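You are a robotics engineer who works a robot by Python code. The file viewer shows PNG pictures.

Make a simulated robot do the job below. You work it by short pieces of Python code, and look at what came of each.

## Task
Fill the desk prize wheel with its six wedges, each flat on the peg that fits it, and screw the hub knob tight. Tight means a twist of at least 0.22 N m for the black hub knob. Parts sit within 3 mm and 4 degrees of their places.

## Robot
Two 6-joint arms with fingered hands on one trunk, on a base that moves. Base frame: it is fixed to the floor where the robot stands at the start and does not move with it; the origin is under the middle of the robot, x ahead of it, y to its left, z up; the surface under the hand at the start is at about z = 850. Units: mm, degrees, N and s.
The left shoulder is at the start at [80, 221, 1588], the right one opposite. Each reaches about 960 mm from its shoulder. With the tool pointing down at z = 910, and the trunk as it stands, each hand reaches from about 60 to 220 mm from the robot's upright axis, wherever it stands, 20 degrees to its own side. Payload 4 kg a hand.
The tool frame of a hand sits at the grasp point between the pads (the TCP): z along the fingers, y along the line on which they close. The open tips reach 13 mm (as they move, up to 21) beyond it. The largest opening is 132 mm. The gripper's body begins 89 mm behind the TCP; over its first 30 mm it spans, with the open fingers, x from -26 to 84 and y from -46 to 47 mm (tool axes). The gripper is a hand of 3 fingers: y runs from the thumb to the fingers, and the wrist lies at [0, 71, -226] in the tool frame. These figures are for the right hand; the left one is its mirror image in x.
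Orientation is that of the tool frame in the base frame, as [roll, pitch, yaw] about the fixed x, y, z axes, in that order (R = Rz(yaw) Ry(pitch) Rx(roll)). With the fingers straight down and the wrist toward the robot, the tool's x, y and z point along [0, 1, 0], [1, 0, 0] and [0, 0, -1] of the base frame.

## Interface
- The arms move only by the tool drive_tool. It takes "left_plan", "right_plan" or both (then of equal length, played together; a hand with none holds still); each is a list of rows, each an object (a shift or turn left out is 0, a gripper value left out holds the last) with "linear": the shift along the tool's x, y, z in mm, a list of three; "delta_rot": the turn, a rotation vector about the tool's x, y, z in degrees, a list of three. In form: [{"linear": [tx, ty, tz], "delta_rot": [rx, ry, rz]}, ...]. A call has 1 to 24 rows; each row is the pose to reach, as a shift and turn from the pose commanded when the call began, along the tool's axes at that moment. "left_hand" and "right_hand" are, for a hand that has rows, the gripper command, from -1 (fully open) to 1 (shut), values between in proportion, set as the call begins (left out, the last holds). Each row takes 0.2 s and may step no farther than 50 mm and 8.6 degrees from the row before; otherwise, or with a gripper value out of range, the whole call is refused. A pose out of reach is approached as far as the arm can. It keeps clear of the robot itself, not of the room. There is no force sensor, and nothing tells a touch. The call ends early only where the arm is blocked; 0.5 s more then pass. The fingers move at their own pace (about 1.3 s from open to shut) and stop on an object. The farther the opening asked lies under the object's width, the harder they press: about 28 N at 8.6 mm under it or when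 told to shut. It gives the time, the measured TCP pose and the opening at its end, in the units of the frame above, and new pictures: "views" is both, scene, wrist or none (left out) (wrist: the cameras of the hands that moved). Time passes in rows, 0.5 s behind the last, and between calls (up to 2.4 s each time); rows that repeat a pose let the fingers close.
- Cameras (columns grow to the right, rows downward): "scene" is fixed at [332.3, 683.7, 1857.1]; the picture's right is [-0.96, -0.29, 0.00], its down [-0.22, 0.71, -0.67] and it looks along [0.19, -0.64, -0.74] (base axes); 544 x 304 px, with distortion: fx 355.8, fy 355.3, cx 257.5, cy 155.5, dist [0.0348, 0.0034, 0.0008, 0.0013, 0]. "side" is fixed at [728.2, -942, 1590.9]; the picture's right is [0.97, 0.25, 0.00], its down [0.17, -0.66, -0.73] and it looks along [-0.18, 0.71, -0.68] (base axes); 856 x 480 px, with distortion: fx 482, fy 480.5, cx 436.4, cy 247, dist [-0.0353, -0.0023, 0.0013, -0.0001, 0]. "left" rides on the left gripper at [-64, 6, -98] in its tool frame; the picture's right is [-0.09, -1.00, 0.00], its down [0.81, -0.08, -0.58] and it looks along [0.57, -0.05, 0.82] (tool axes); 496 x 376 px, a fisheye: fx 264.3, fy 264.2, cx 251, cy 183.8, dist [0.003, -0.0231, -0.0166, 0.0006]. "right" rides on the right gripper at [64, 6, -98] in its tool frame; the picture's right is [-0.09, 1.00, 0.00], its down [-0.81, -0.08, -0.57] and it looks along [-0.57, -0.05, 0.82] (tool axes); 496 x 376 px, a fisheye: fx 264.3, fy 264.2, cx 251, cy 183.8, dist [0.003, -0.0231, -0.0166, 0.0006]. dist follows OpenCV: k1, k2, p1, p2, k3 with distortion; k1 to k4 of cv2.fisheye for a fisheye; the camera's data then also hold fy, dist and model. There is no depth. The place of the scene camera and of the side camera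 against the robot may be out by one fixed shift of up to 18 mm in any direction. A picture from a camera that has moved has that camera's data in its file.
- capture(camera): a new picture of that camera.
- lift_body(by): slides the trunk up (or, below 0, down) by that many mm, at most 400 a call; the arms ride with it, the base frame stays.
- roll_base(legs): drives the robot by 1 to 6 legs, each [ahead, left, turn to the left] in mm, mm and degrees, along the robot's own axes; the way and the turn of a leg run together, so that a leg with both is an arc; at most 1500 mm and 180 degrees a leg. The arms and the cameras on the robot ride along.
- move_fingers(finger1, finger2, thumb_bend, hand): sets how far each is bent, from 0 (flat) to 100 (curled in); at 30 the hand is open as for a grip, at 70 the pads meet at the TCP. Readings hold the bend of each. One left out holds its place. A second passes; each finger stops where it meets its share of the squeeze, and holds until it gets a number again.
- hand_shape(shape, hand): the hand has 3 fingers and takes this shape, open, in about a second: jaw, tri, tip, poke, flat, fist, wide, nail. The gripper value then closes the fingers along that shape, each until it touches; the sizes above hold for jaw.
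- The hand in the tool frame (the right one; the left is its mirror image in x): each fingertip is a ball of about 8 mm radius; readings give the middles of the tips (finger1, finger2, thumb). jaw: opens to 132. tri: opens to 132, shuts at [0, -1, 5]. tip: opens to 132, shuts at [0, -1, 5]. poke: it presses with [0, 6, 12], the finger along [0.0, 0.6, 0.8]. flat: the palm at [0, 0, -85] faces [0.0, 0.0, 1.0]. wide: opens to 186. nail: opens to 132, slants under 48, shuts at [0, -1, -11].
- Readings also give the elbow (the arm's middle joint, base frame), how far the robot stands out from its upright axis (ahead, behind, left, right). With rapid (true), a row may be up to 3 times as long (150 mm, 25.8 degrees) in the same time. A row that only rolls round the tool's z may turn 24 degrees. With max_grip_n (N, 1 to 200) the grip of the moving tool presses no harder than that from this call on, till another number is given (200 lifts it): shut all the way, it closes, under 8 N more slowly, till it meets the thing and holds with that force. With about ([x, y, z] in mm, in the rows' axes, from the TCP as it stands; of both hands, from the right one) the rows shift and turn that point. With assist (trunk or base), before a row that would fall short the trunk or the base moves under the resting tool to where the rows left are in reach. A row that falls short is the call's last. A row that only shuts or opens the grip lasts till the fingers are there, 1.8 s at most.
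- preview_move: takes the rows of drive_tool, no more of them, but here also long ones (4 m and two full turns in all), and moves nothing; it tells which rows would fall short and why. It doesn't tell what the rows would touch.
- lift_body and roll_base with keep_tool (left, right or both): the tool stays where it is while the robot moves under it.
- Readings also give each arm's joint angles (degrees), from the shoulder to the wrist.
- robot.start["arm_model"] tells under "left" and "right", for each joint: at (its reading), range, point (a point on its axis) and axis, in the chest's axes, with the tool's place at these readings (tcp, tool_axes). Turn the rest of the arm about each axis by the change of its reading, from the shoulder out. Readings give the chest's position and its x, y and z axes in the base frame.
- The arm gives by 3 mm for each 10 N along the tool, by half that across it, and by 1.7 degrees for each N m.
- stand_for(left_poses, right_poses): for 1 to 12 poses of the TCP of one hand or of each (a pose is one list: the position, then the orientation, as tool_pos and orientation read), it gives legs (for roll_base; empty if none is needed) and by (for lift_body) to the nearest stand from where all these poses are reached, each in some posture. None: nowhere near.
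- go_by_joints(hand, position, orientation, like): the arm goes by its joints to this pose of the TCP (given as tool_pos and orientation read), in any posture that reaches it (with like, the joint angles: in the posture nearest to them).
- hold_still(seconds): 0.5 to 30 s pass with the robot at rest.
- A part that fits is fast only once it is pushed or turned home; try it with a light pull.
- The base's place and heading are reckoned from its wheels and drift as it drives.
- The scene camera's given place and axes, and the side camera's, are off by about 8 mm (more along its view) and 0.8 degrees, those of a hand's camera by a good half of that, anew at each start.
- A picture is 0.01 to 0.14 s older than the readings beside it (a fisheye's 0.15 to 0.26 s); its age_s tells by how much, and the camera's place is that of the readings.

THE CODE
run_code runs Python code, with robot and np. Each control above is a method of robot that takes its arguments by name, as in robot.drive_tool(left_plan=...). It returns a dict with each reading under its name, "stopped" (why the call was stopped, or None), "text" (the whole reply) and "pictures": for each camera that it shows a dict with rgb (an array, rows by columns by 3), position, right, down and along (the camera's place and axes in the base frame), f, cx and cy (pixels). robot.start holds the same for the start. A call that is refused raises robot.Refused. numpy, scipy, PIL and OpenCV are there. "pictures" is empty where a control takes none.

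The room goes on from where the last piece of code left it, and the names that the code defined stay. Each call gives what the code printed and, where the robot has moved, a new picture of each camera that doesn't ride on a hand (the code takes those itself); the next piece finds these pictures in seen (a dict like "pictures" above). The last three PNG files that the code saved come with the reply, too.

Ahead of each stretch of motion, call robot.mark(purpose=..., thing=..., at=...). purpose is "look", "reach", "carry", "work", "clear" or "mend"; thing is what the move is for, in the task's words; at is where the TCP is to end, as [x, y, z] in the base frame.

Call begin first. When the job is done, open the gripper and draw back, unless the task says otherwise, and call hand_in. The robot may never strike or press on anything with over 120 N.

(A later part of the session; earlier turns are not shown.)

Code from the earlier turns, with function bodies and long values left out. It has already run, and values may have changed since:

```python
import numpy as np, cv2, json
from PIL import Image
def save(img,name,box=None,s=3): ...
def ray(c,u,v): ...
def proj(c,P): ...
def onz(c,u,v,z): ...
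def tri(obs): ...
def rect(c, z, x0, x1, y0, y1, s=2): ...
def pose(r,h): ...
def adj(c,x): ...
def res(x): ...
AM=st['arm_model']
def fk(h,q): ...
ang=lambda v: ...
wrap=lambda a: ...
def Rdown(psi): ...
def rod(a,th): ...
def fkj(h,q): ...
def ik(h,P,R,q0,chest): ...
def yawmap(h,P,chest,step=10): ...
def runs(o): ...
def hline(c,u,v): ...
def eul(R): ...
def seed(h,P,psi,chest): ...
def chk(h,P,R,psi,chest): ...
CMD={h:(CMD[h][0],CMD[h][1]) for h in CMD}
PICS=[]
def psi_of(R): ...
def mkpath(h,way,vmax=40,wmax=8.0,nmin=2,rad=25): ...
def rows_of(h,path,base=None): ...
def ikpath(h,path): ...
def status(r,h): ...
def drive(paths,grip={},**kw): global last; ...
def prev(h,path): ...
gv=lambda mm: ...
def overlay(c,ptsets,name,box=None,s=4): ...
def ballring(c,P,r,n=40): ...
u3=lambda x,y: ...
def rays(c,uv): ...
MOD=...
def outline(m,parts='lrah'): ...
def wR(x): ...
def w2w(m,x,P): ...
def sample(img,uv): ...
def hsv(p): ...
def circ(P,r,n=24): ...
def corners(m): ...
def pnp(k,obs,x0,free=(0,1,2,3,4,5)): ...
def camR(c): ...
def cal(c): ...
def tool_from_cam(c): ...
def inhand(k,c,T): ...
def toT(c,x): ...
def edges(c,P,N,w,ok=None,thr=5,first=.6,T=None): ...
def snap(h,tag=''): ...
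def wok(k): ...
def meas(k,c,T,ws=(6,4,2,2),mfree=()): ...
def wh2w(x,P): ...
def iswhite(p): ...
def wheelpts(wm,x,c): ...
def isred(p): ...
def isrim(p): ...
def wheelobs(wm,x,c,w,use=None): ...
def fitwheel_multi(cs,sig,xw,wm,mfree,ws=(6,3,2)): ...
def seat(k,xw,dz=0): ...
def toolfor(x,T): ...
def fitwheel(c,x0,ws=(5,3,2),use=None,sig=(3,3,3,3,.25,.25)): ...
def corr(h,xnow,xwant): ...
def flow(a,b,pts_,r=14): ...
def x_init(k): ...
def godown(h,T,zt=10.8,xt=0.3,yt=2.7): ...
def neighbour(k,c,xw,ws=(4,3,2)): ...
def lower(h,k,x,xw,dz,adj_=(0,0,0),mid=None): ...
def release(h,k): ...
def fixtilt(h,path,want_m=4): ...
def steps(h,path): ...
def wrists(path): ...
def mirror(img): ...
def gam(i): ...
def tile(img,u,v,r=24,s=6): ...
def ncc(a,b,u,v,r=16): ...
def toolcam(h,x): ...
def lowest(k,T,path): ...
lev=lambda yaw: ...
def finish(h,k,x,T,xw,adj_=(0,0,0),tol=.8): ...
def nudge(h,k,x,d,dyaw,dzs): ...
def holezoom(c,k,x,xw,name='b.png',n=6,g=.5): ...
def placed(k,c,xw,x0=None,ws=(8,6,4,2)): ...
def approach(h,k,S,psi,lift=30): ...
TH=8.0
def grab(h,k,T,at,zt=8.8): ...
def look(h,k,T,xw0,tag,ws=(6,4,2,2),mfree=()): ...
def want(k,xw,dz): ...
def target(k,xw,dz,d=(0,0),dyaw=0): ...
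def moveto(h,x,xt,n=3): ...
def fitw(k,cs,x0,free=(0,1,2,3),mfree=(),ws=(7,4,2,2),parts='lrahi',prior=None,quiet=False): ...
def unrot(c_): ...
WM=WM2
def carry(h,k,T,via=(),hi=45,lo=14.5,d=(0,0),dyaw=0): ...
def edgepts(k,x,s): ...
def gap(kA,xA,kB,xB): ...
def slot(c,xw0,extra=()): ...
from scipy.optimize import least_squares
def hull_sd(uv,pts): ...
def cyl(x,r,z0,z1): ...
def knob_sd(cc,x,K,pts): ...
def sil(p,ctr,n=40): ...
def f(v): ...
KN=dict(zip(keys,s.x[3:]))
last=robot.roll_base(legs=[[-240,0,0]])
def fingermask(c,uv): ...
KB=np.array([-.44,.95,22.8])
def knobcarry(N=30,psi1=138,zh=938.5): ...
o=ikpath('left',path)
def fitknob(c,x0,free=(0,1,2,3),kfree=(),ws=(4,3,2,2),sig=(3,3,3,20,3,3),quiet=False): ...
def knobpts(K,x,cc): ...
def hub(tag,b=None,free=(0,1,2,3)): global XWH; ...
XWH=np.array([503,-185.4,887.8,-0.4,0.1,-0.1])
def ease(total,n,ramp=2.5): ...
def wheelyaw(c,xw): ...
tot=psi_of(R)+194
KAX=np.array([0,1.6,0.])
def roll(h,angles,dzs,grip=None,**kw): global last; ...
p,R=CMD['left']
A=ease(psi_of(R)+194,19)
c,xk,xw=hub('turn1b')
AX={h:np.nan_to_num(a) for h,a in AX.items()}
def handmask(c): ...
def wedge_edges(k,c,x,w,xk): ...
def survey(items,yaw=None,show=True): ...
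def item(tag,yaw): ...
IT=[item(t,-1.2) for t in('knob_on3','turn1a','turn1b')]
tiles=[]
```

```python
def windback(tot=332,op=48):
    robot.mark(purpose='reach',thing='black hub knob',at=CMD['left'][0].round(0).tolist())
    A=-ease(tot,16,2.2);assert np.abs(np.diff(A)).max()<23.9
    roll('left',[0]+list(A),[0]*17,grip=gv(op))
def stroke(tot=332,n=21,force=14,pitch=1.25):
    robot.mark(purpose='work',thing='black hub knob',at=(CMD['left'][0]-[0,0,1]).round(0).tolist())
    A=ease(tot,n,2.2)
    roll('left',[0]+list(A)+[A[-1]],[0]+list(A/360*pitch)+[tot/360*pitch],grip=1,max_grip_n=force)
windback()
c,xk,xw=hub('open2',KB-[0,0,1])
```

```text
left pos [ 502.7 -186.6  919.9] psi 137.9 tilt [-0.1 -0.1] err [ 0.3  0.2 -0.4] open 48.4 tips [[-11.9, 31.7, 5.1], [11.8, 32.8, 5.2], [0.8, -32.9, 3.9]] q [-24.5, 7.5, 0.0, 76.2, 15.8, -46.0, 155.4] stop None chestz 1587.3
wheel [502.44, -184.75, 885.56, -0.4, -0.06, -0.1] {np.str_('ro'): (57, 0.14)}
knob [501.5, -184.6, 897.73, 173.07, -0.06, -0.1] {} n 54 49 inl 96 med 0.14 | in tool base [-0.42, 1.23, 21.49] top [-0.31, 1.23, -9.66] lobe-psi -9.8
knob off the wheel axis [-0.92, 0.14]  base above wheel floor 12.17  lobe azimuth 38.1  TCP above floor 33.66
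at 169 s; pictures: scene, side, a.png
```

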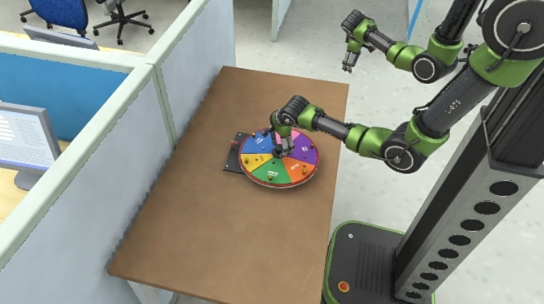

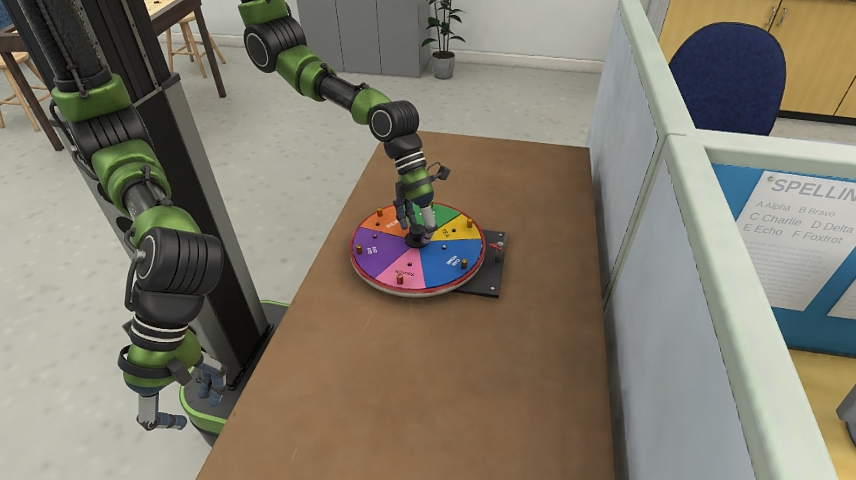

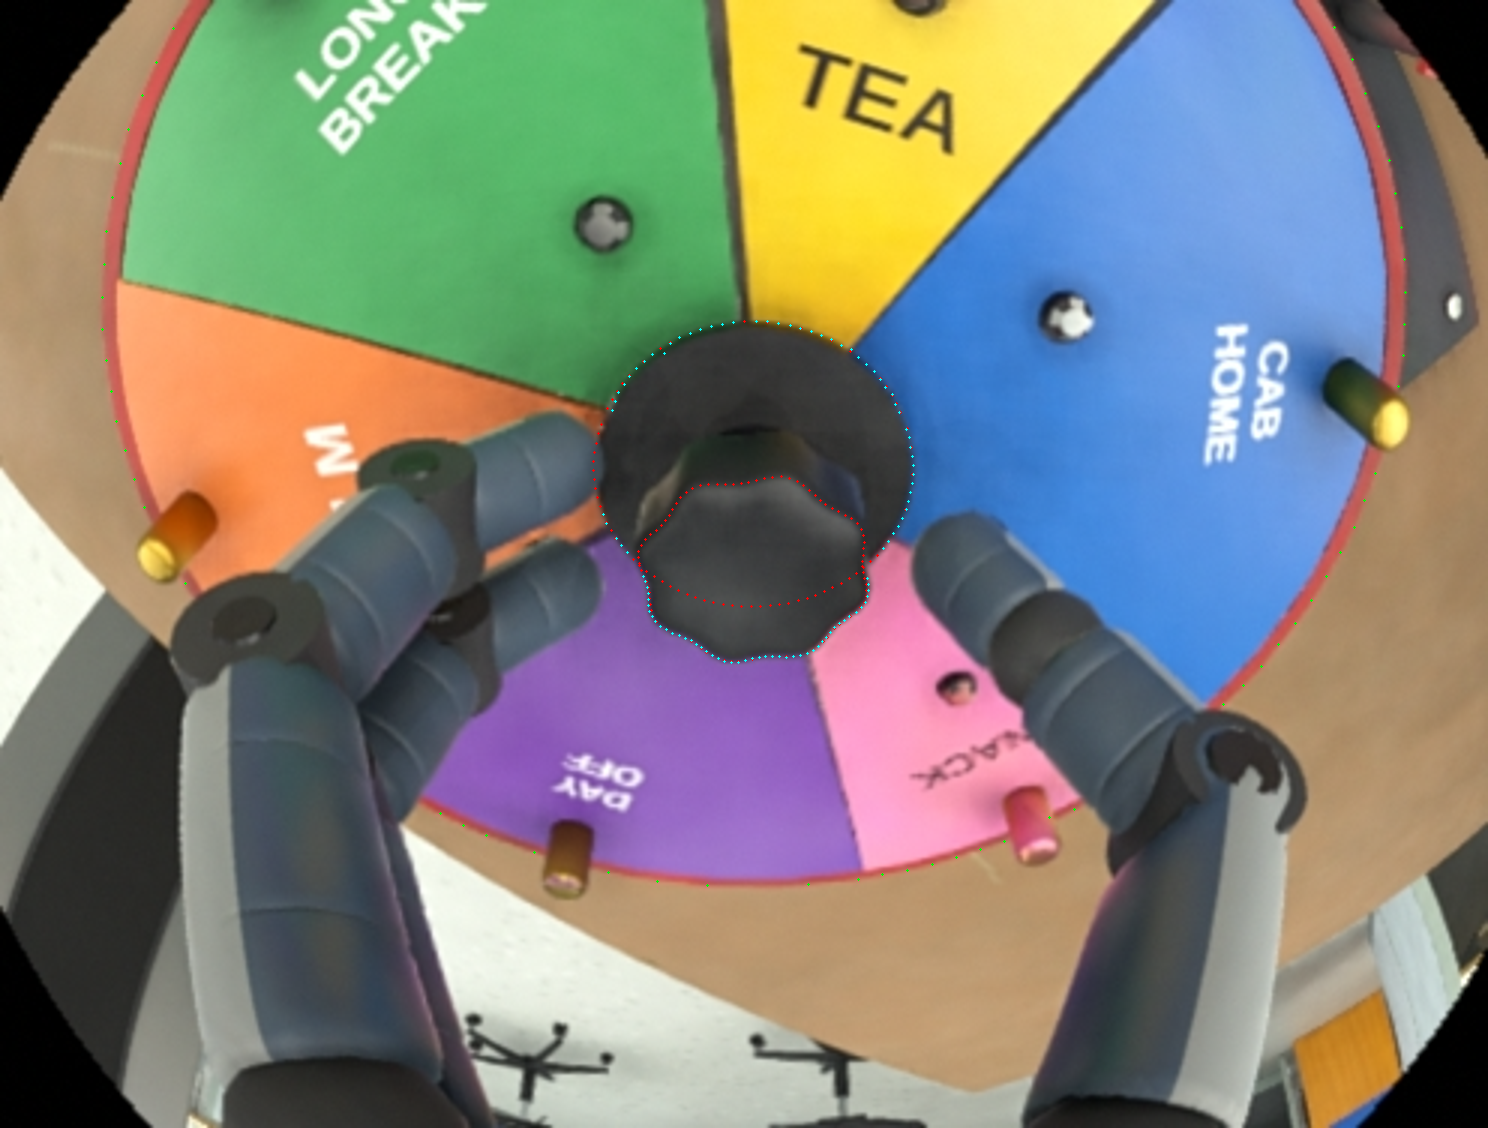

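```python
stroke()
c,xk,xw=hub('turn2',KB-[0,0,1]);wheelyaw(c,xw)
```

```text
left pos [ 503.6 -185.9  918.4] psi 166.3 tilt [0.1 0.3] err [ 0.8  0.2 -0.7] open 29.0 tips [[-11.9, 20.2, 5.2], [12.4, 20.3, 5.1], [-0.6, -24.7, 3.0]] q [-29.3, 7.8, 0.0, 75.7, -14.2, -45.4, -157.9] stop None chestz 1586.9
wheel [503.23, -184.99, 885.34, -0.4, -0.31, -0.26] {np.str_('ro'): (60, 0.1)}
knob [502.21, -185.18, 896.24, 202.39, -0.31, -0.26] {} n 39 33 inl 68 med 0.13 | in tool base [-0.25, 0.32, 20.83] top [-0.39, 0.55, -10.32] lobe-psi -8.9
knob off the wheel axis [-0.98, -0.25]  base above wheel floor 10.90  lobe azimuth 22.4  TCP above floor 31.72
stud azimuths against the start {'green': 1.0, 'orange': 0.2, 'yellow': -0.5, 'blue': -2.1, 'purple': -0.3, 'pink': -1.2}
at 175 s; pictures: scene, side, a.png
```

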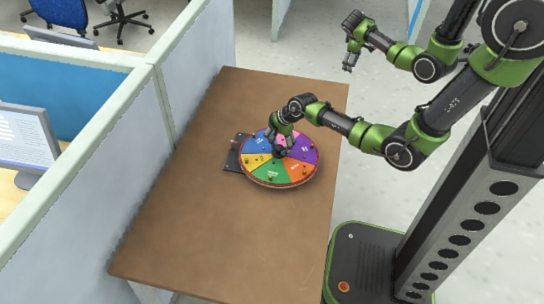

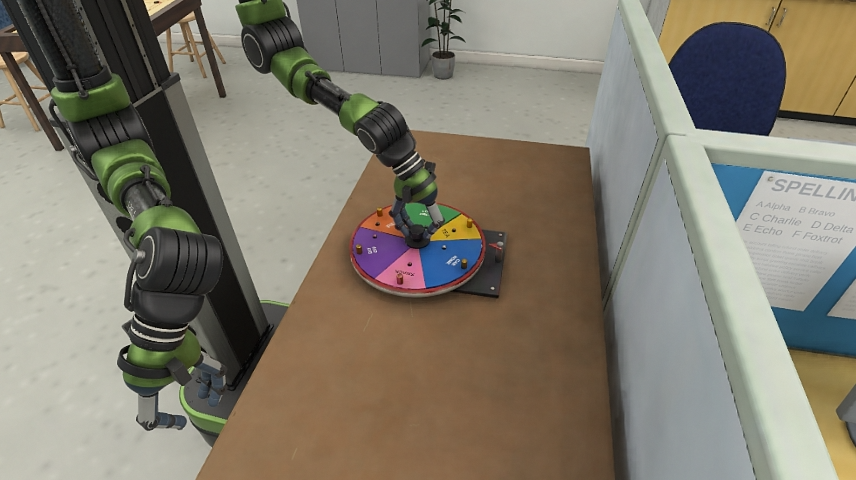

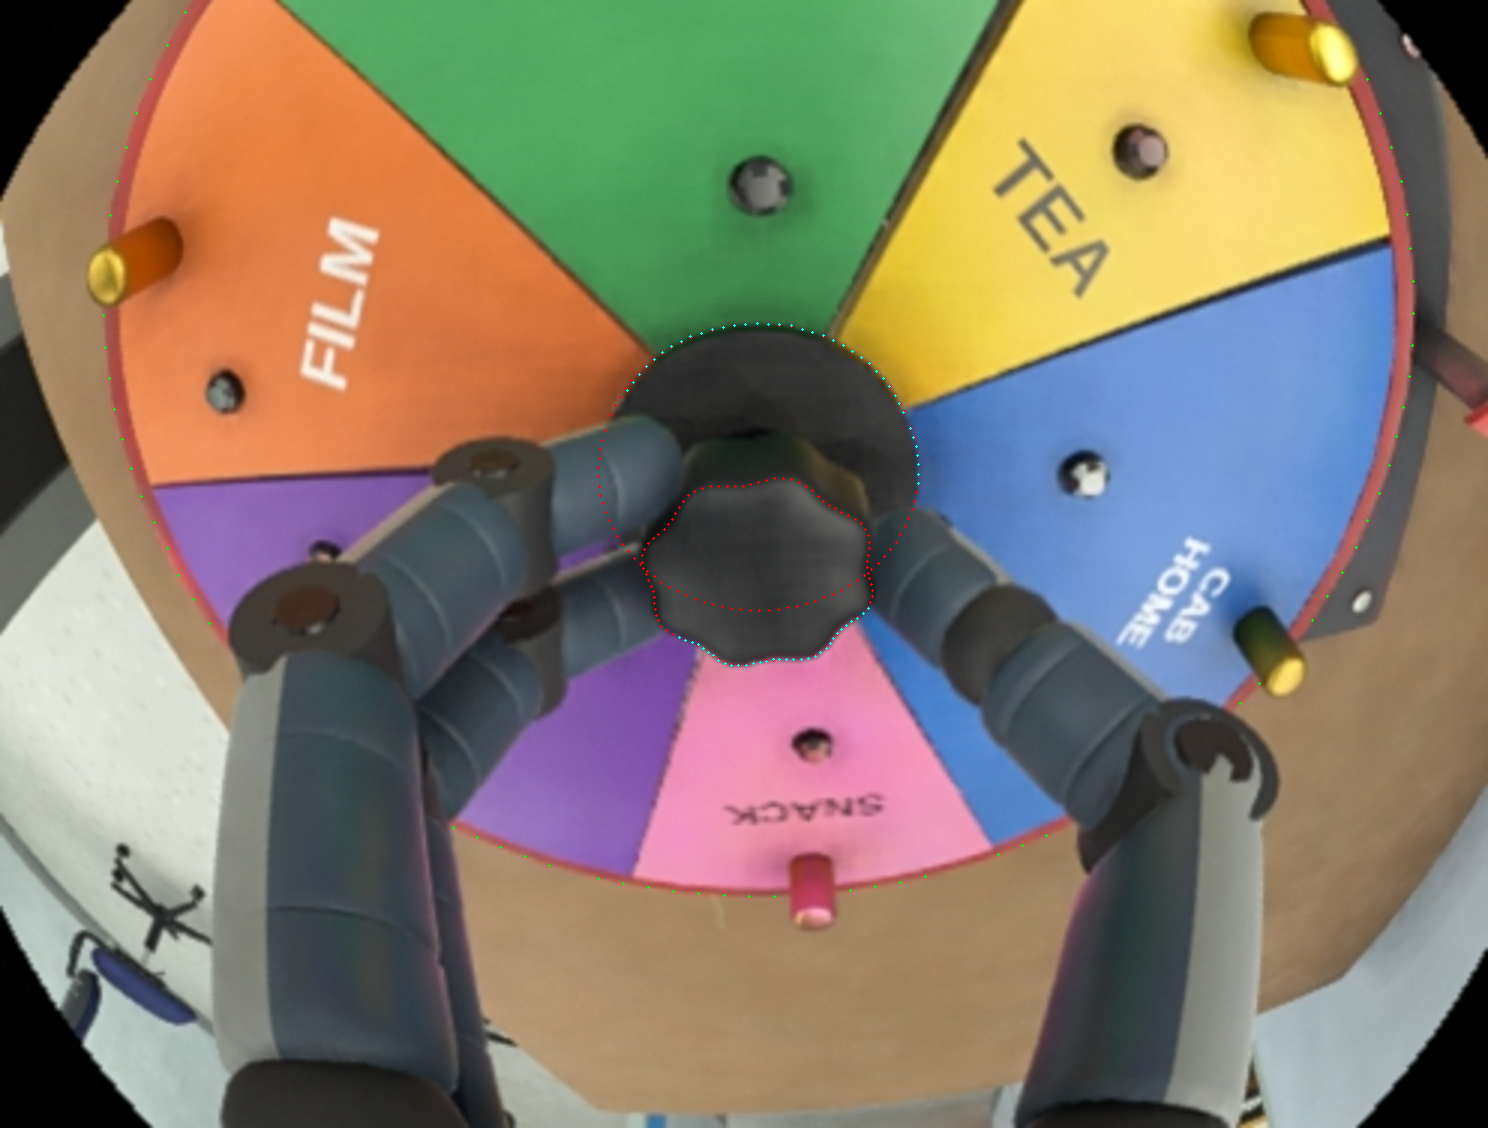

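```python
def windback(tot=332,op=48,up=0):
    robot.mark(purpose='reach',thing='black hub knob',at=(CMD['left'][0]+[0,0,up]).round(0).tolist())
    A=-ease(tot,16,2.2);assert np.abs(np.diff(A)).max()<23.9
    roll('left',[0]+list(A),[0]+list(A/tot*up),grip=gv(op))
windback(up=1.0)
c,xk,xw=hub('open3',KB-[0,0,1])
stroke(pitch=1.1)
c,xk,xw=hub('turn3',KB-[0,0,1]);wheelyaw(c,xw)
```

```text
left pos [ 503.1 -187.9  919.4] psi 138.4 tilt [0.1 0.1] err [ 0.7 -1.1 -0.7] open 47.6 tips [[-11.8, 32.3, 5.2], [11.8, 32.2, 5.2], [-0.3, -32.5, 4.4]] q [-24.8, 7.7, 0.0, 76.0, 14.9, -45.8, 156.4] stop None chestz 1588.6
wheel [504.87, -186.65, 886.0, -0.4, 0.09, -0.46] {np.str_('ro'): (54, 0.12)}
knob [503.76, -186.62, 896.86, 157.51, 0.09, -0.46] {} n 55 49 inl 91 med 0.15 | in tool base [-1.03, 0.91, 21.92] top [-0.93, 1.05, -9.22] lobe-psi 19.4
knob off the wheel axis [-1.02, 0.05]  base above wheel floor 10.87  lobe azimuth 22.5  TCP above floor 32.78
left pos [ 504.1 -186.9  917.5] psi 166.0 tilt [-0.1  0.4] err [ 1.3 -0.8 -1.6] open 28.6 tips [[-11.7, 22.7, 4.7], [12.1, 21.3, 3.7], [0.0, -21.6, 3.8]] q [-29.4, 7.9, 0.0, 75.6, -14.3, -45.4, -158.1] stop None chestz 1587.8
wheel [502.95, -184.75, 884.87, -0.4, -0.18, -0.11] {np.str_('ro'): (56, 0.08)}
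knob [502.25, -184.85, 894.71, 186.83, -0.18, -0.11] {} n 41 31 inl 68 med 0.14 | in tool base [-0.56, 1.88, 22.05] top [-0.8, 2.02, -9.1] lobe-psi 20.9
knob off the wheel axis [-0.68, -0.14]  base above wheel floor 9.84  lobe azimuth 6.8  TCP above floor 31.89
stud azimuths against the start {'green': 0.6, 'orange': -0.1, 'yellow': -0.7, 'blue': -2.2, 'purple': -0.5, 'pink': -1.3}
at 185 s; pictures: scene, side, a.png
```

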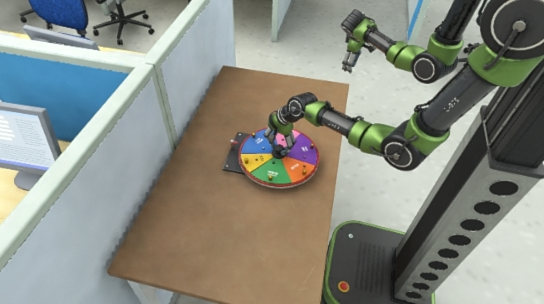

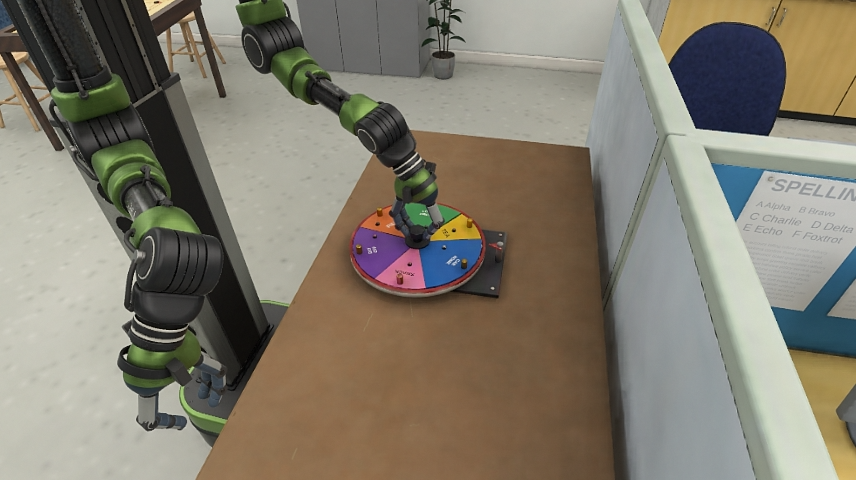

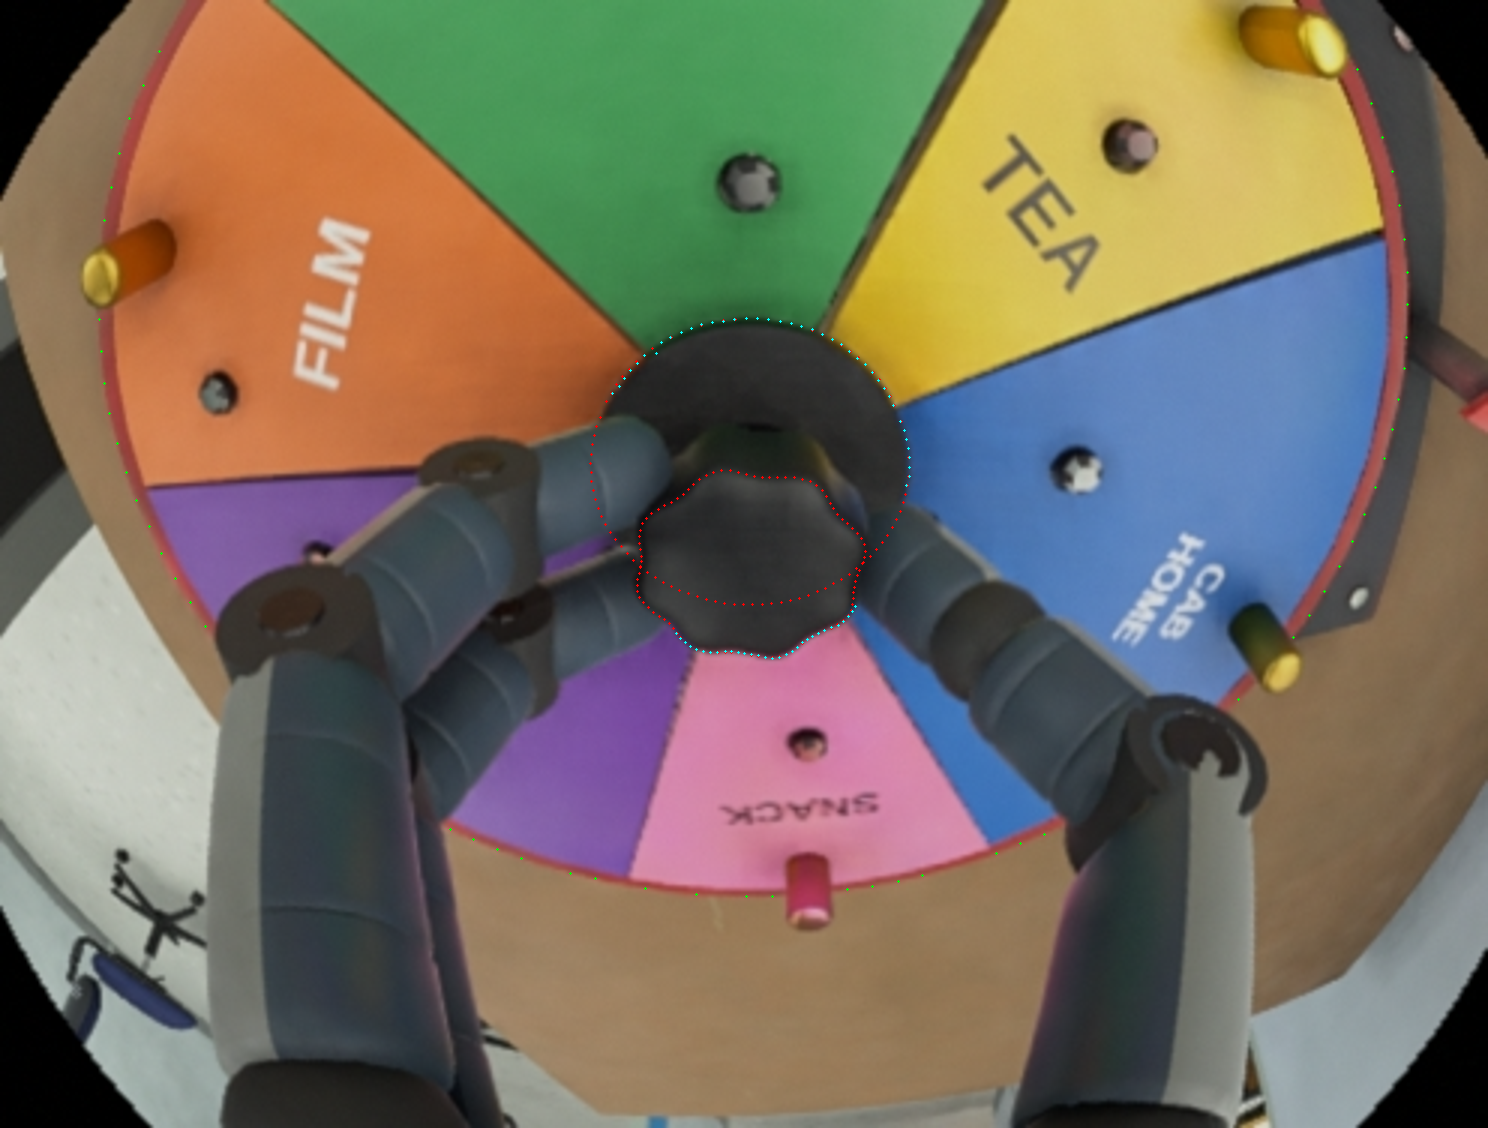

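```python
def truepsi(c,xw):
    """hand's turn against the wheel, from the wedge edges"""
    ds=[]
    for k in MOD:
        x0=want(k,xw,0);x0[:3]=xw[:3]+rod(np.array([0,0,1.]),np.radians(REF[k]))@(x0[:3]-xw[:3]);x0[3]+=REF[k]
        x,m,ob=fitw(k,[cal(c)],x0,(0,1,3),(),ws=(5,3,2),parts='lrh',prior=(x0,np.array([3,3,3,3,3,3.])),quiet=True)
        if ob[0][3].sum()>25: ds.append(wrap(ang(x[:3]-xw[:3])-ang(x0[:3]-xw[:3])))
    w=float(np.median(ds)) if ds else np.nan
    lag=wrap(psi_of(tool_from_cam(c)[1])-w-psi_of(c['cmd'][1]));print('  wheel turn %.2f (n %d, spread %.2f)  hand behind its command by %.2f'%(w,len(ds),np.std(ds),lag));return w,lag
REF={'green':.6,'orange':-.1,'yellow':-.7,'blue':-2.2,'purple':-.5,'pink':-1.3}
def lobe(c,xk): return (xk[3]-psi_of(tool_from_cam(c)[1])+22.5)%45-22.5
def seg(tot,grip=None,force=14,n=8,pitch=1.1):
    robot.mark(purpose='work',thing='black hub knob',at=CMD['left'][0].round(0).tolist())
    A=list(ease(tot,n,2));A=([0] if grip else [])+A+[A[-1]]
    roll('left',A,list(np.array(A)/360*pitch),grip=grip,**({'max_grip_n':force} if grip else {}))
def careful(name,segs=(110,111,111)):
    c,xk,xw=hub('open'+name,KB-[0,0,1]);l0=lobe(c,xk);truepsi(c,xw)
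    for i,t in enumerate(segs):
        seg(t,1 if i==0 else None)
        c,xk,xw=hub('turn%s_%d'%(name,i),KB-[0,0,1]);w,lag=truepsi(c,xw);l=lobe(c,xk);d=(l-l0+22.5)%45-22.5;l0=l;print('  slip (mod 45) %.1f'%d)
        if abs(d)>4.5 or not abs(w)<1.5: print('  resistance or wheel turn: stop');break
    return c,xk,xw
windback(up=.3)
c,xk,xw=careful('4')
```

```text
left pos [ 503.4 -187.3  917.7] psi 138.1 tilt [0.1 0.1] err [ 1.  -0.5 -1.7] open 47.5 tips [[-11.9, 32.0, 5.1], [12.1, 31.3, 5.0], [-0.4, -32.9, 3.4]] q [-24.9, 7.8, 0.0, 75.7, 15.0, -45.5, 156.2] stop None chestz 1587.5
wheel [504.5, -185.62, 885.46, -0.4, 0.25, -0.16] {np.str_('ro'): (50, 0.12)}
knob [503.4, -185.17, 895.15, 187.65, 0.25, -0.16] {} n 55 50 inl 96 med 0.13 | in tool base [-1.06, 1.6, 22.01] top [-0.97, 1.57, -9.14] lobe-psi 4.4
knob off the wheel axis [-1.07, 0.49]  base above wheel floor 9.70  lobe azimuth 7.7  TCP above floor 31.70
  wheel turn 1.02 (n 6, spread 0.36)  hand behind its command by -0.79
left pos [ 500.1 -185.6  916.7] psi 28.1 tilt [-0.1 -0.2] err [ 0.3  0.9 -2.4] open 27.5 tips [[-12.9, 22.6, 4.5], [12.6, 21.3, 4.5], [0.2, -21.6, 4.5]] q [-20.9, 29.0, 0.0, 44.5, 29.8, -100.8, 47.4] stop None chestz 1587.8
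wheel [502.93, -185.57, 886.88, -0.4, -0.32, 0.03] {np.str_('ro'): (40, 0.09)}
knob [503.06, -185.4, 896.15, 80.04, -0.32, 0.03] {} n 39 31 inl 62 med 0.14 | in tool base [-1.19, 2.38, 21.91] top [-1.02, 2.36, -9.24] lobe-psi 7.0
knob off the wheel axis [0.13, 0.12]  base above wheel floor 9.28  lobe azimuth 35.0  TCP above floor 31.19
  wheel turn -0.17 (n 6, spread 0.33)  hand behind its command by 0.17
  slip (mod 45) 2.6
left pos [ 504.3 -184.4  918. ] psi -82.7 tilt [-0.3 -0. ] err [ 3.3 -0.2 -0.7] open 27.5 tips [[-11.8, 21.2, 4.2], [12.6, 21.3, 4.5], [0.2, -21.6, 4.5]] q [-33.1, 29.1, 0.0, 44.4, -29.8, -100.6, -47.9] stop None chestz 1587.0
wheel [501.29, -183.88, 885.3, -0.4, 0.29, -0.12] {np.str_('ro'): (51, 0.12)}
knob [502.35, -184.3, 894.49, -30.5, 0.29, -0.12] {} n 41 31 inl 67 med 0.13 | in tool base [-0.75, 2.11, 22.0] top [-0.94, 2.2, -9.15] lobe-psi 7.3
knob off the wheel axis [1.08, -0.38]  base above wheel floor 9.19  lobe azimuth 14.5  TCP above floor 31.19
  wheel turn 0.42 (n 6, spread 0.75)  hand behind its command by -0.24
  slip (mod 45) 0.3
left pos [ 503.1 -186.3  915.9] psi 166.1 tilt [-0.4  0.4] err [ 0.3 -0.2 -2.5] open 27.5 tips [[-11.6, 20.3, 4.4], [11.7, 20.2, 4.9], [0.3, -23.4, 4.4]] q [-29.3, 8.0, 0.0, 75.4, -14.1, -45.7, -158.2] stop None chestz 1587.3
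wheel [503.3, -184.37, 886.03, -0.4, -0.14, -0.21] {np.str_('ro'): (57, 0.1)}
knob [502.82, -184.67, 894.69, 174.13, -0.14, -0.21] {} n 41 31 inl 69 med 0.13 | in tool base [-0.77, 0.95, 22.23] top [-0.94, 1.35, -8.92] lobe-psi 8.1
knob off the wheel axis [-0.45, -0.32]  base above wheel floor 8.66  lobe azimuth 39.1  TCP above floor 30.87
  wheel turn -0.07 (n 6, spread 0.06)  hand behind its command by 0.11
  slip (mod 45) 0.8
at 197 s; pictures: scene, side, a.png
```

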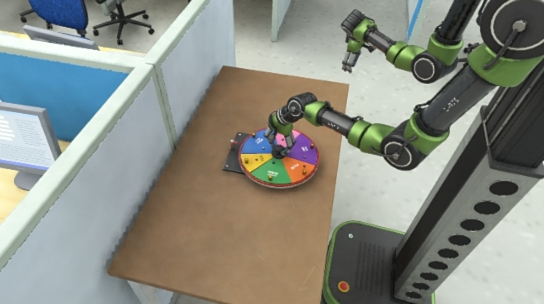

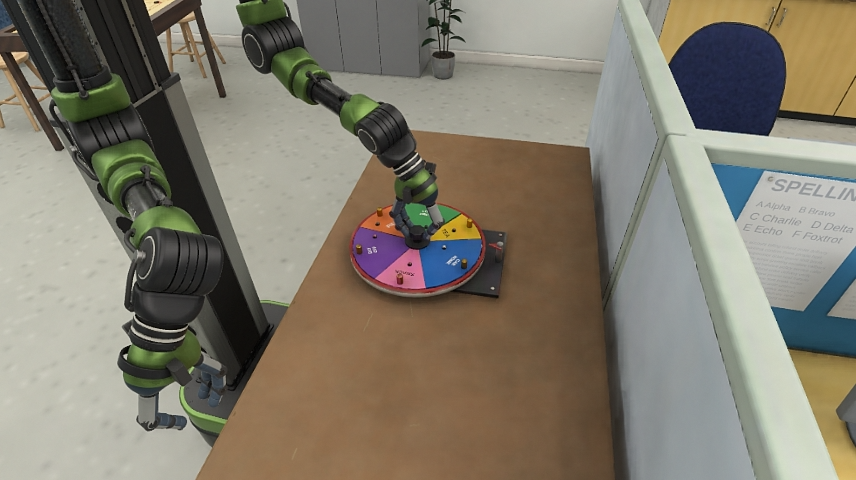

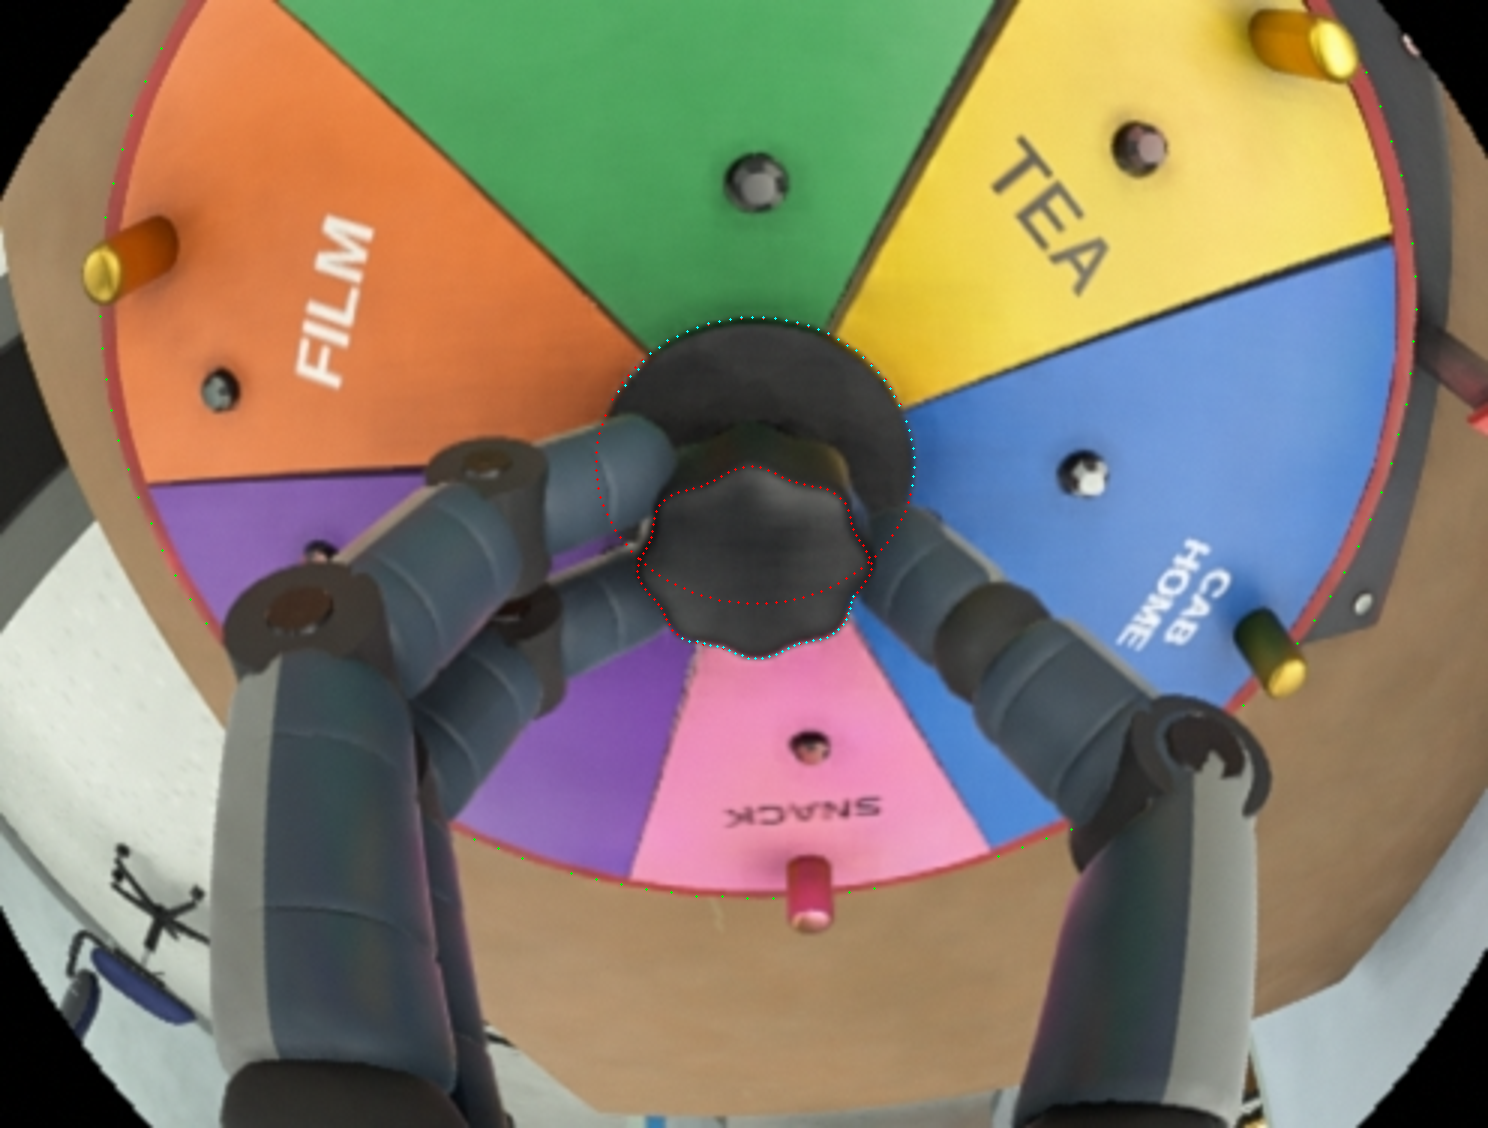

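```python
windback(up=0)
c,xk,xw=careful('5',(110,55,56,55,56))
```

```text
left pos [ 501.9 -186.   917.7] psi 138.1 tilt [-0.1 -0.1] err [-0.5  0.8 -0.7] open 47.9 tips [[-12.8, 31.5, 5.8], [12.0, 32.7, 4.5], [0.4, -33.2, 4.0]] q [-24.7, 7.8, 0.0, 75.6, 15.6, -45.7, 155.7] stop None chestz 1587.4
wheel [503.49, -185.56, 886.11, -0.4, -0.03, -0.14] {np.str_('ro'): (55, 0.12)}
knob [502.56, -184.82, 894.67, 173.88, -0.03, -0.14] {} n 53 49 inl 92 med 0.12 | in tool base [-0.94, 0.96, 22.3] top [-0.72, 1.0, -8.85] lobe-psi -9.2
knob off the wheel axis [-0.91, 0.73]  base above wheel floor 8.56  lobe azimuth 38.9  TCP above floor 30.86
  wheel turn 0.86 (n 6, spread 0.29)  hand behind its command by -0.82
left pos [ 499.5 -186.   916.9] psi 28.0 tilt [-0.1 -0. ] err [-0.3  0.5 -1.1] open 28.0 tips [[-12.2, 22.0, 4.6], [11.9, 21.0, 5.0], [0.2, -22.9, 3.5]] q [-20.9, 29.0, 0.0, 44.4, 29.6, -100.7, 47.3] stop None chestz 1586.9
wheel [502.73, -185.37, 886.0, -0.4, -0.27, 0.03] {np.str_('ro'): (40, 0.11)}
knob [503.08, -185.26, 894.06, 68.04, -0.27, 0.03] {} n 42 30 inl 62 med 0.13 | in tool base [-1.22, 2.2, 22.31] top [-1.01, 2.19, -8.84] lobe-psi -4.8
knob off the wheel axis [0.35, 0.07]  base above wheel floor 8.06  lobe azimuth 23.0  TCP above floor 30.38
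  wheel turn 0.16 (n 6, spread 0.30)  hand behind its command by -0.35
  slip (mod 45) 4.4
left pos [ 503.  -184.2  917.4] psi -26.6 tilt [0.1 0.2] err [ 3.2  0.8 -0.5] open 27.9 tips [[-12.2, 22.0, 4.6], [11.9, 21.0, 5.0], [-0.5, -22.0, 3.1]] q [-27.0, 37.9, 0.0, 28.6, 0.3, -106.5, 0.6] stop None chestz 1587.4
wheel [502.55, -185.36, 885.27, -0.4, -0.05, 0.19] {np.str_('ro'): (38, 0.09)}
knob [502.9, -185.72, 893.22, -25.63, -0.05, 0.19] {} n 41 31 inl 67 med 0.12 | in tool base [-1.04, 2.28, 22.34] top [-0.94, 2.31, -8.81] lobe-psi 0.8
knob off the wheel axis [0.33, -0.37]  base above wheel floor 7.95  lobe azimuth 19.4  TCP above floor 30.29
  wheel turn -0.28 (n 5, spread 0.29)  hand behind its command by 0.83
  slip (mod 45) 5.6
  resistance or wheel turn: stop
at 207 s; pictures: scene, side, a.png
```

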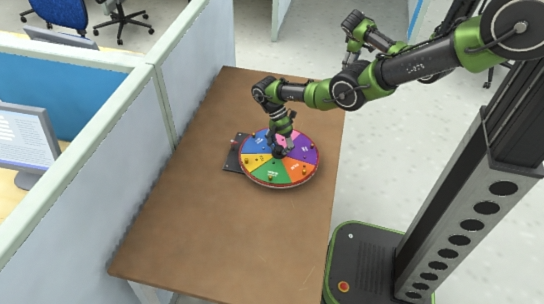

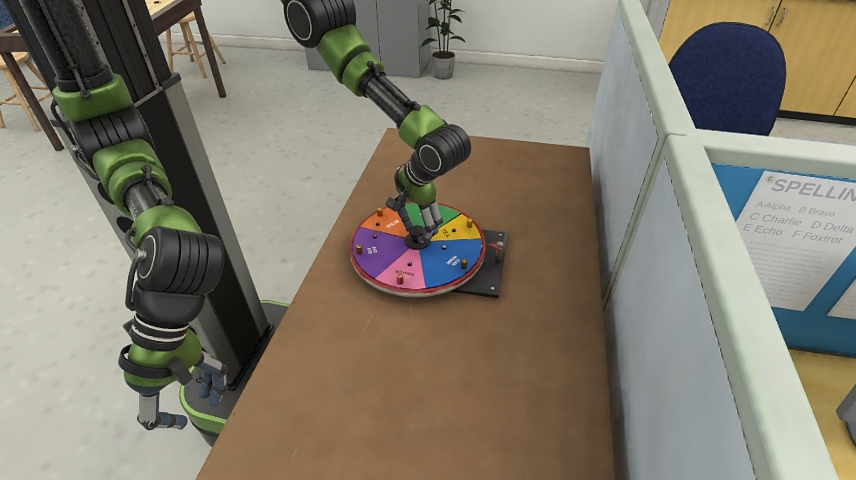

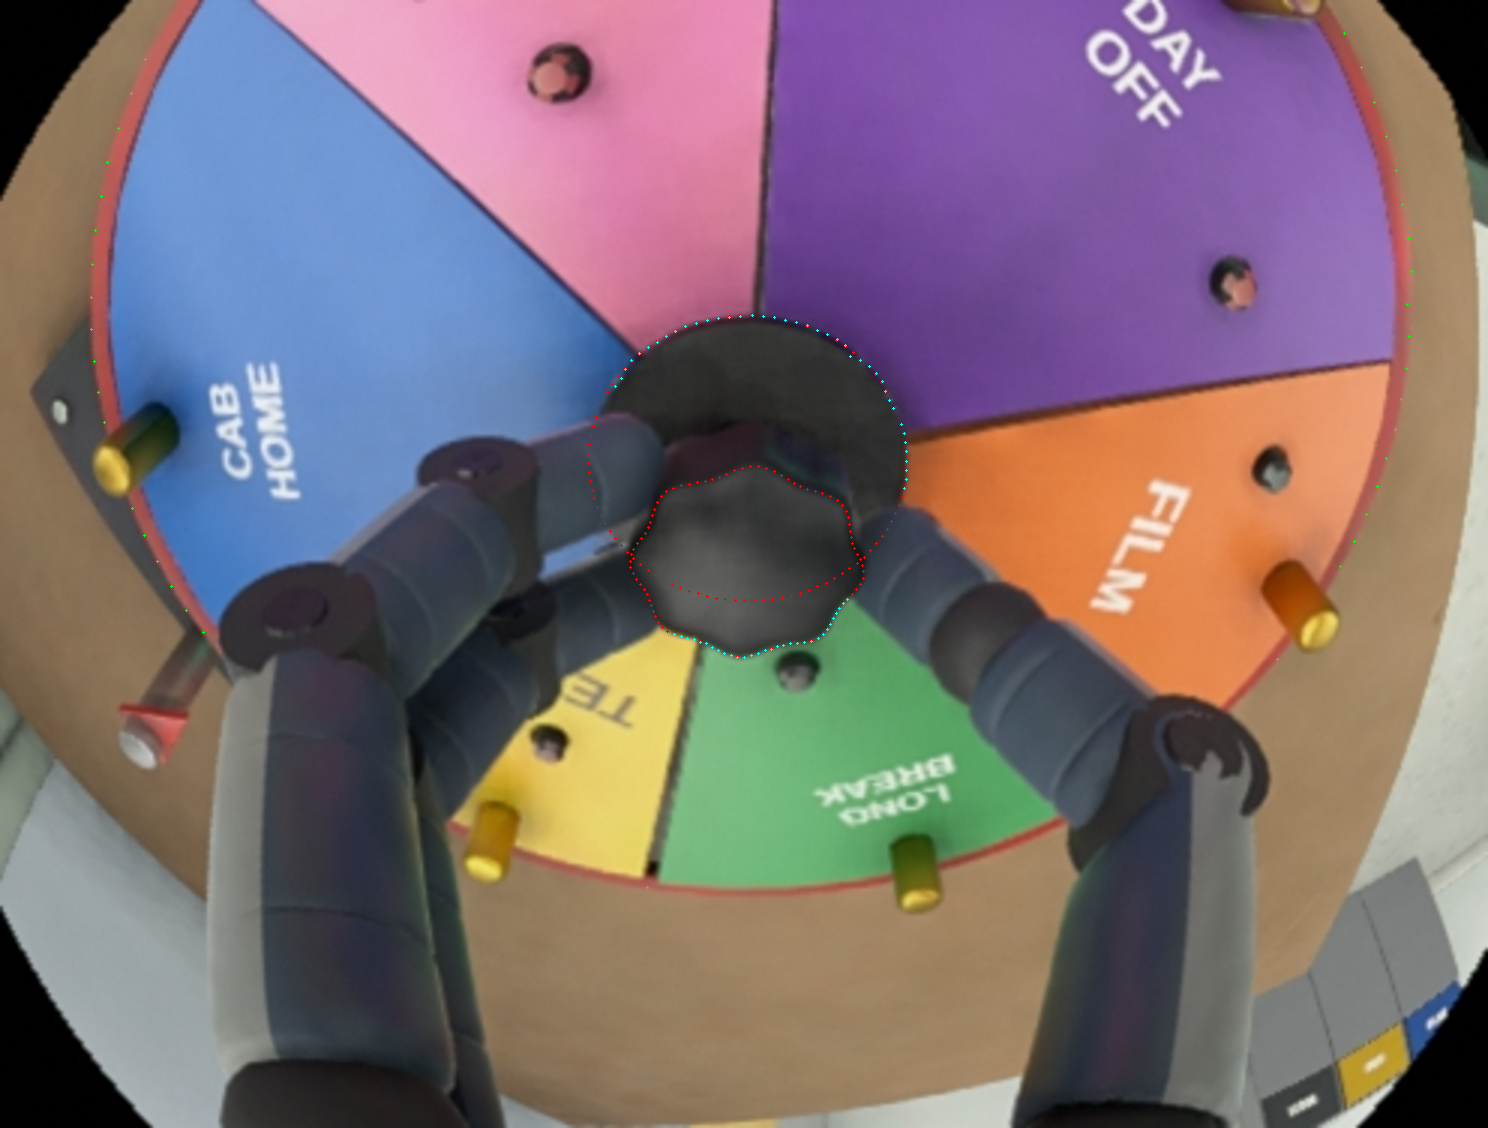

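```python
a0=xk[3];w0,_=truepsi(c,xw)
seg(20,1,force=22,n=5,pitch=0)
c,xk,xw=hub('tight1',KB-[0,0,.5]);w,lag=truepsi(c,xw)
print('knob turned clockwise by %.1f (mod 45) while the hand turned 20'%(((a0-w0)-(xk[3]-w)+10)%45-10),last['left_bend'])
```

```text
wheel turn -0.28 (n 5, spread 0.29)  hand behind its command by 0.83
left pos [ 502.9 -182.5  918.3] psi -45.5 tilt [-0.3  0.1] err [2.8 2.1 0.4] open 27.9 tips [[-12.2, 22.0, 4.6], [12.2, 19.7, 5.4], [-0.2, -21.4, 3.1]] q [-29.2, 37.0, 0.0, 30.4, -10.8, -106.1, -15.6] stop None chestz 1586.9
wheel [502.88, -184.25, 886.64, -0.4, 0.26, -0.06] {np.str_('ro'): (41, 0.11)}
knob [503.68, -184.69, 894.6, -39.24, 0.26, -0.06] {} n 41 29 inl 67 med 0.10 | in tool base [-1.28, 2.32, 22.29] top [-1.42, 2.22, -8.85] lobe-psi 6.4
knob off the wheel axis [0.81, -0.4]  base above wheel floor 7.96  lobe azimuth 5.8  TCP above floor 30.27
  wheel turn -0.93 (n 5, spread 0.39)  hand behind its command by 2.25
knob turned clockwise by 13.0 (mod 45) while the hand turned 20 [61.0, 63.0, 62.0]
at 208 s; pictures: scene, side, a.png
```

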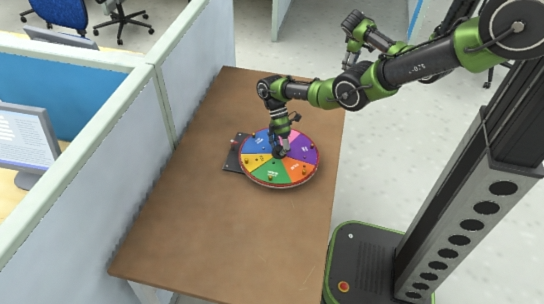

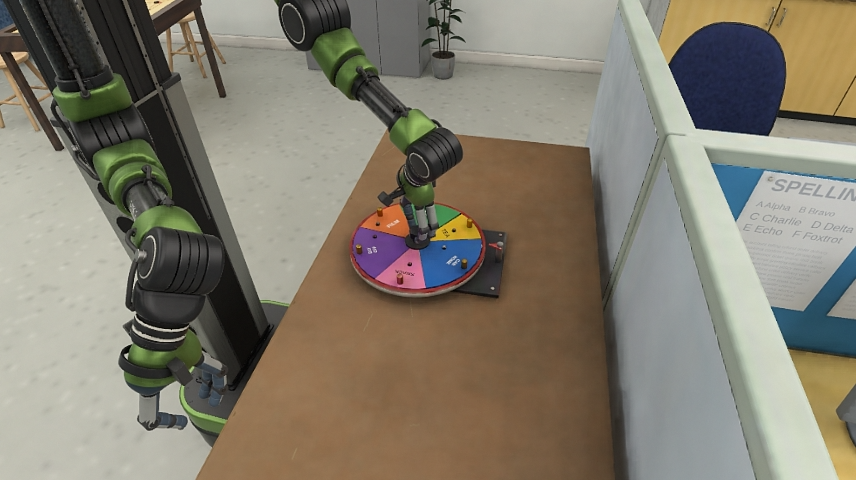

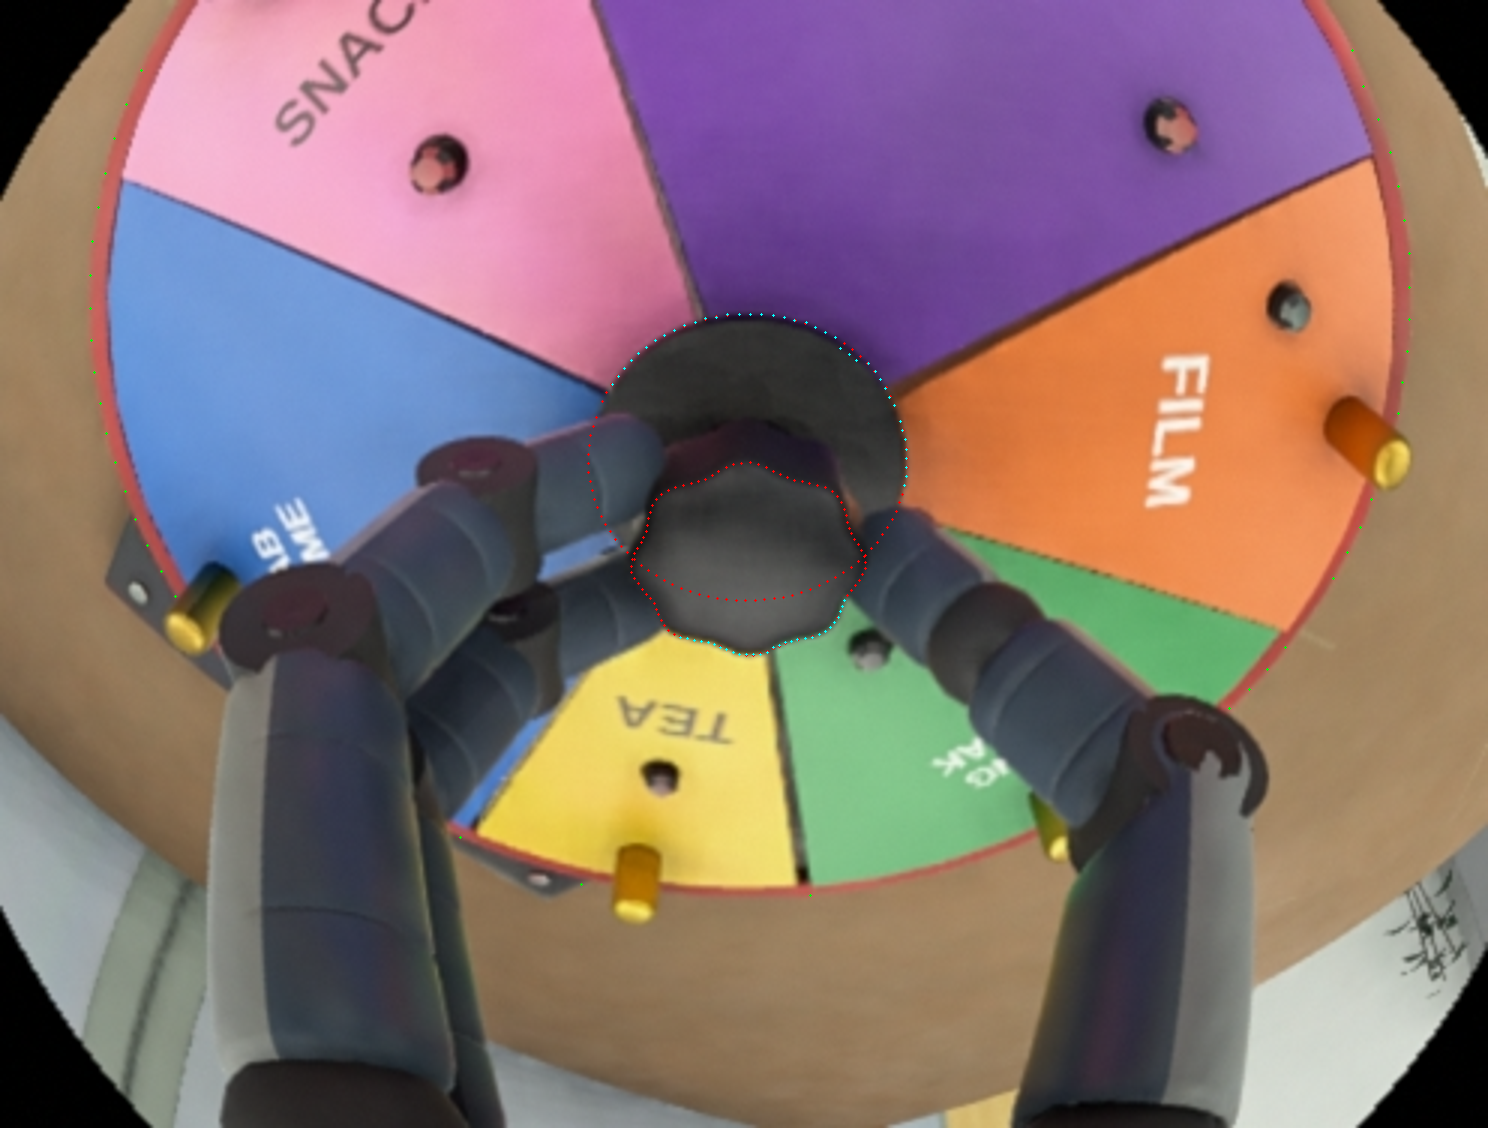

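```python
a0=xk[3];w0=w
seg(18,None,n=5,pitch=0)
c,xk,xw=hub('tight2',KB-[0,0,.5]);w,lag=truepsi(c,xw)
print('knob turned clockwise by %.1f (mod 45) while the hand turned 18'%(((a0-w0)-(xk[3]-w)+10)%45-10),last['left_bend'])
```

```text
left pos [ 507.  -180.6  915.8] psi -63.6 tilt [-0.2  0.1] err [ 6.5  3.7 -2.1] open 27.3 tips [[-12.1, 25.4, 5.0], [11.5, 16.6, 4.1], [-0.4, -19.6, 2.6]] q [-31.1, 33.6, 0.0, 36.8, -21.1, -104.6, -31.5] stop None chestz 1586.9
wheel [503.42, -184.02, 886.34, -0.4, 0.04, 0.12] {np.str_('ro'): (46, 0.11)}
knob [503.89, -184.84, 894.27, -40.66, 0.04, 0.12] {} n 44 20 inl 61 med 0.15 | in tool base [-5.28, 2.58, 22.64] top [-5.18, 2.53, -8.51] lobe-psi -22.0
knob off the wheel axis [0.46, -0.82]  base above wheel floor 7.93  lobe azimuth 4.3  TCP above floor 30.58
  wheel turn -0.19 (n 5, spread 0.42)  hand behind its command by 1.50
knob turned clockwise by 2.2 (mod 45) while the hand turned 18 [60.0, 65.0, 62.0]
at 210 s; pictures: scene, side, a.png
```

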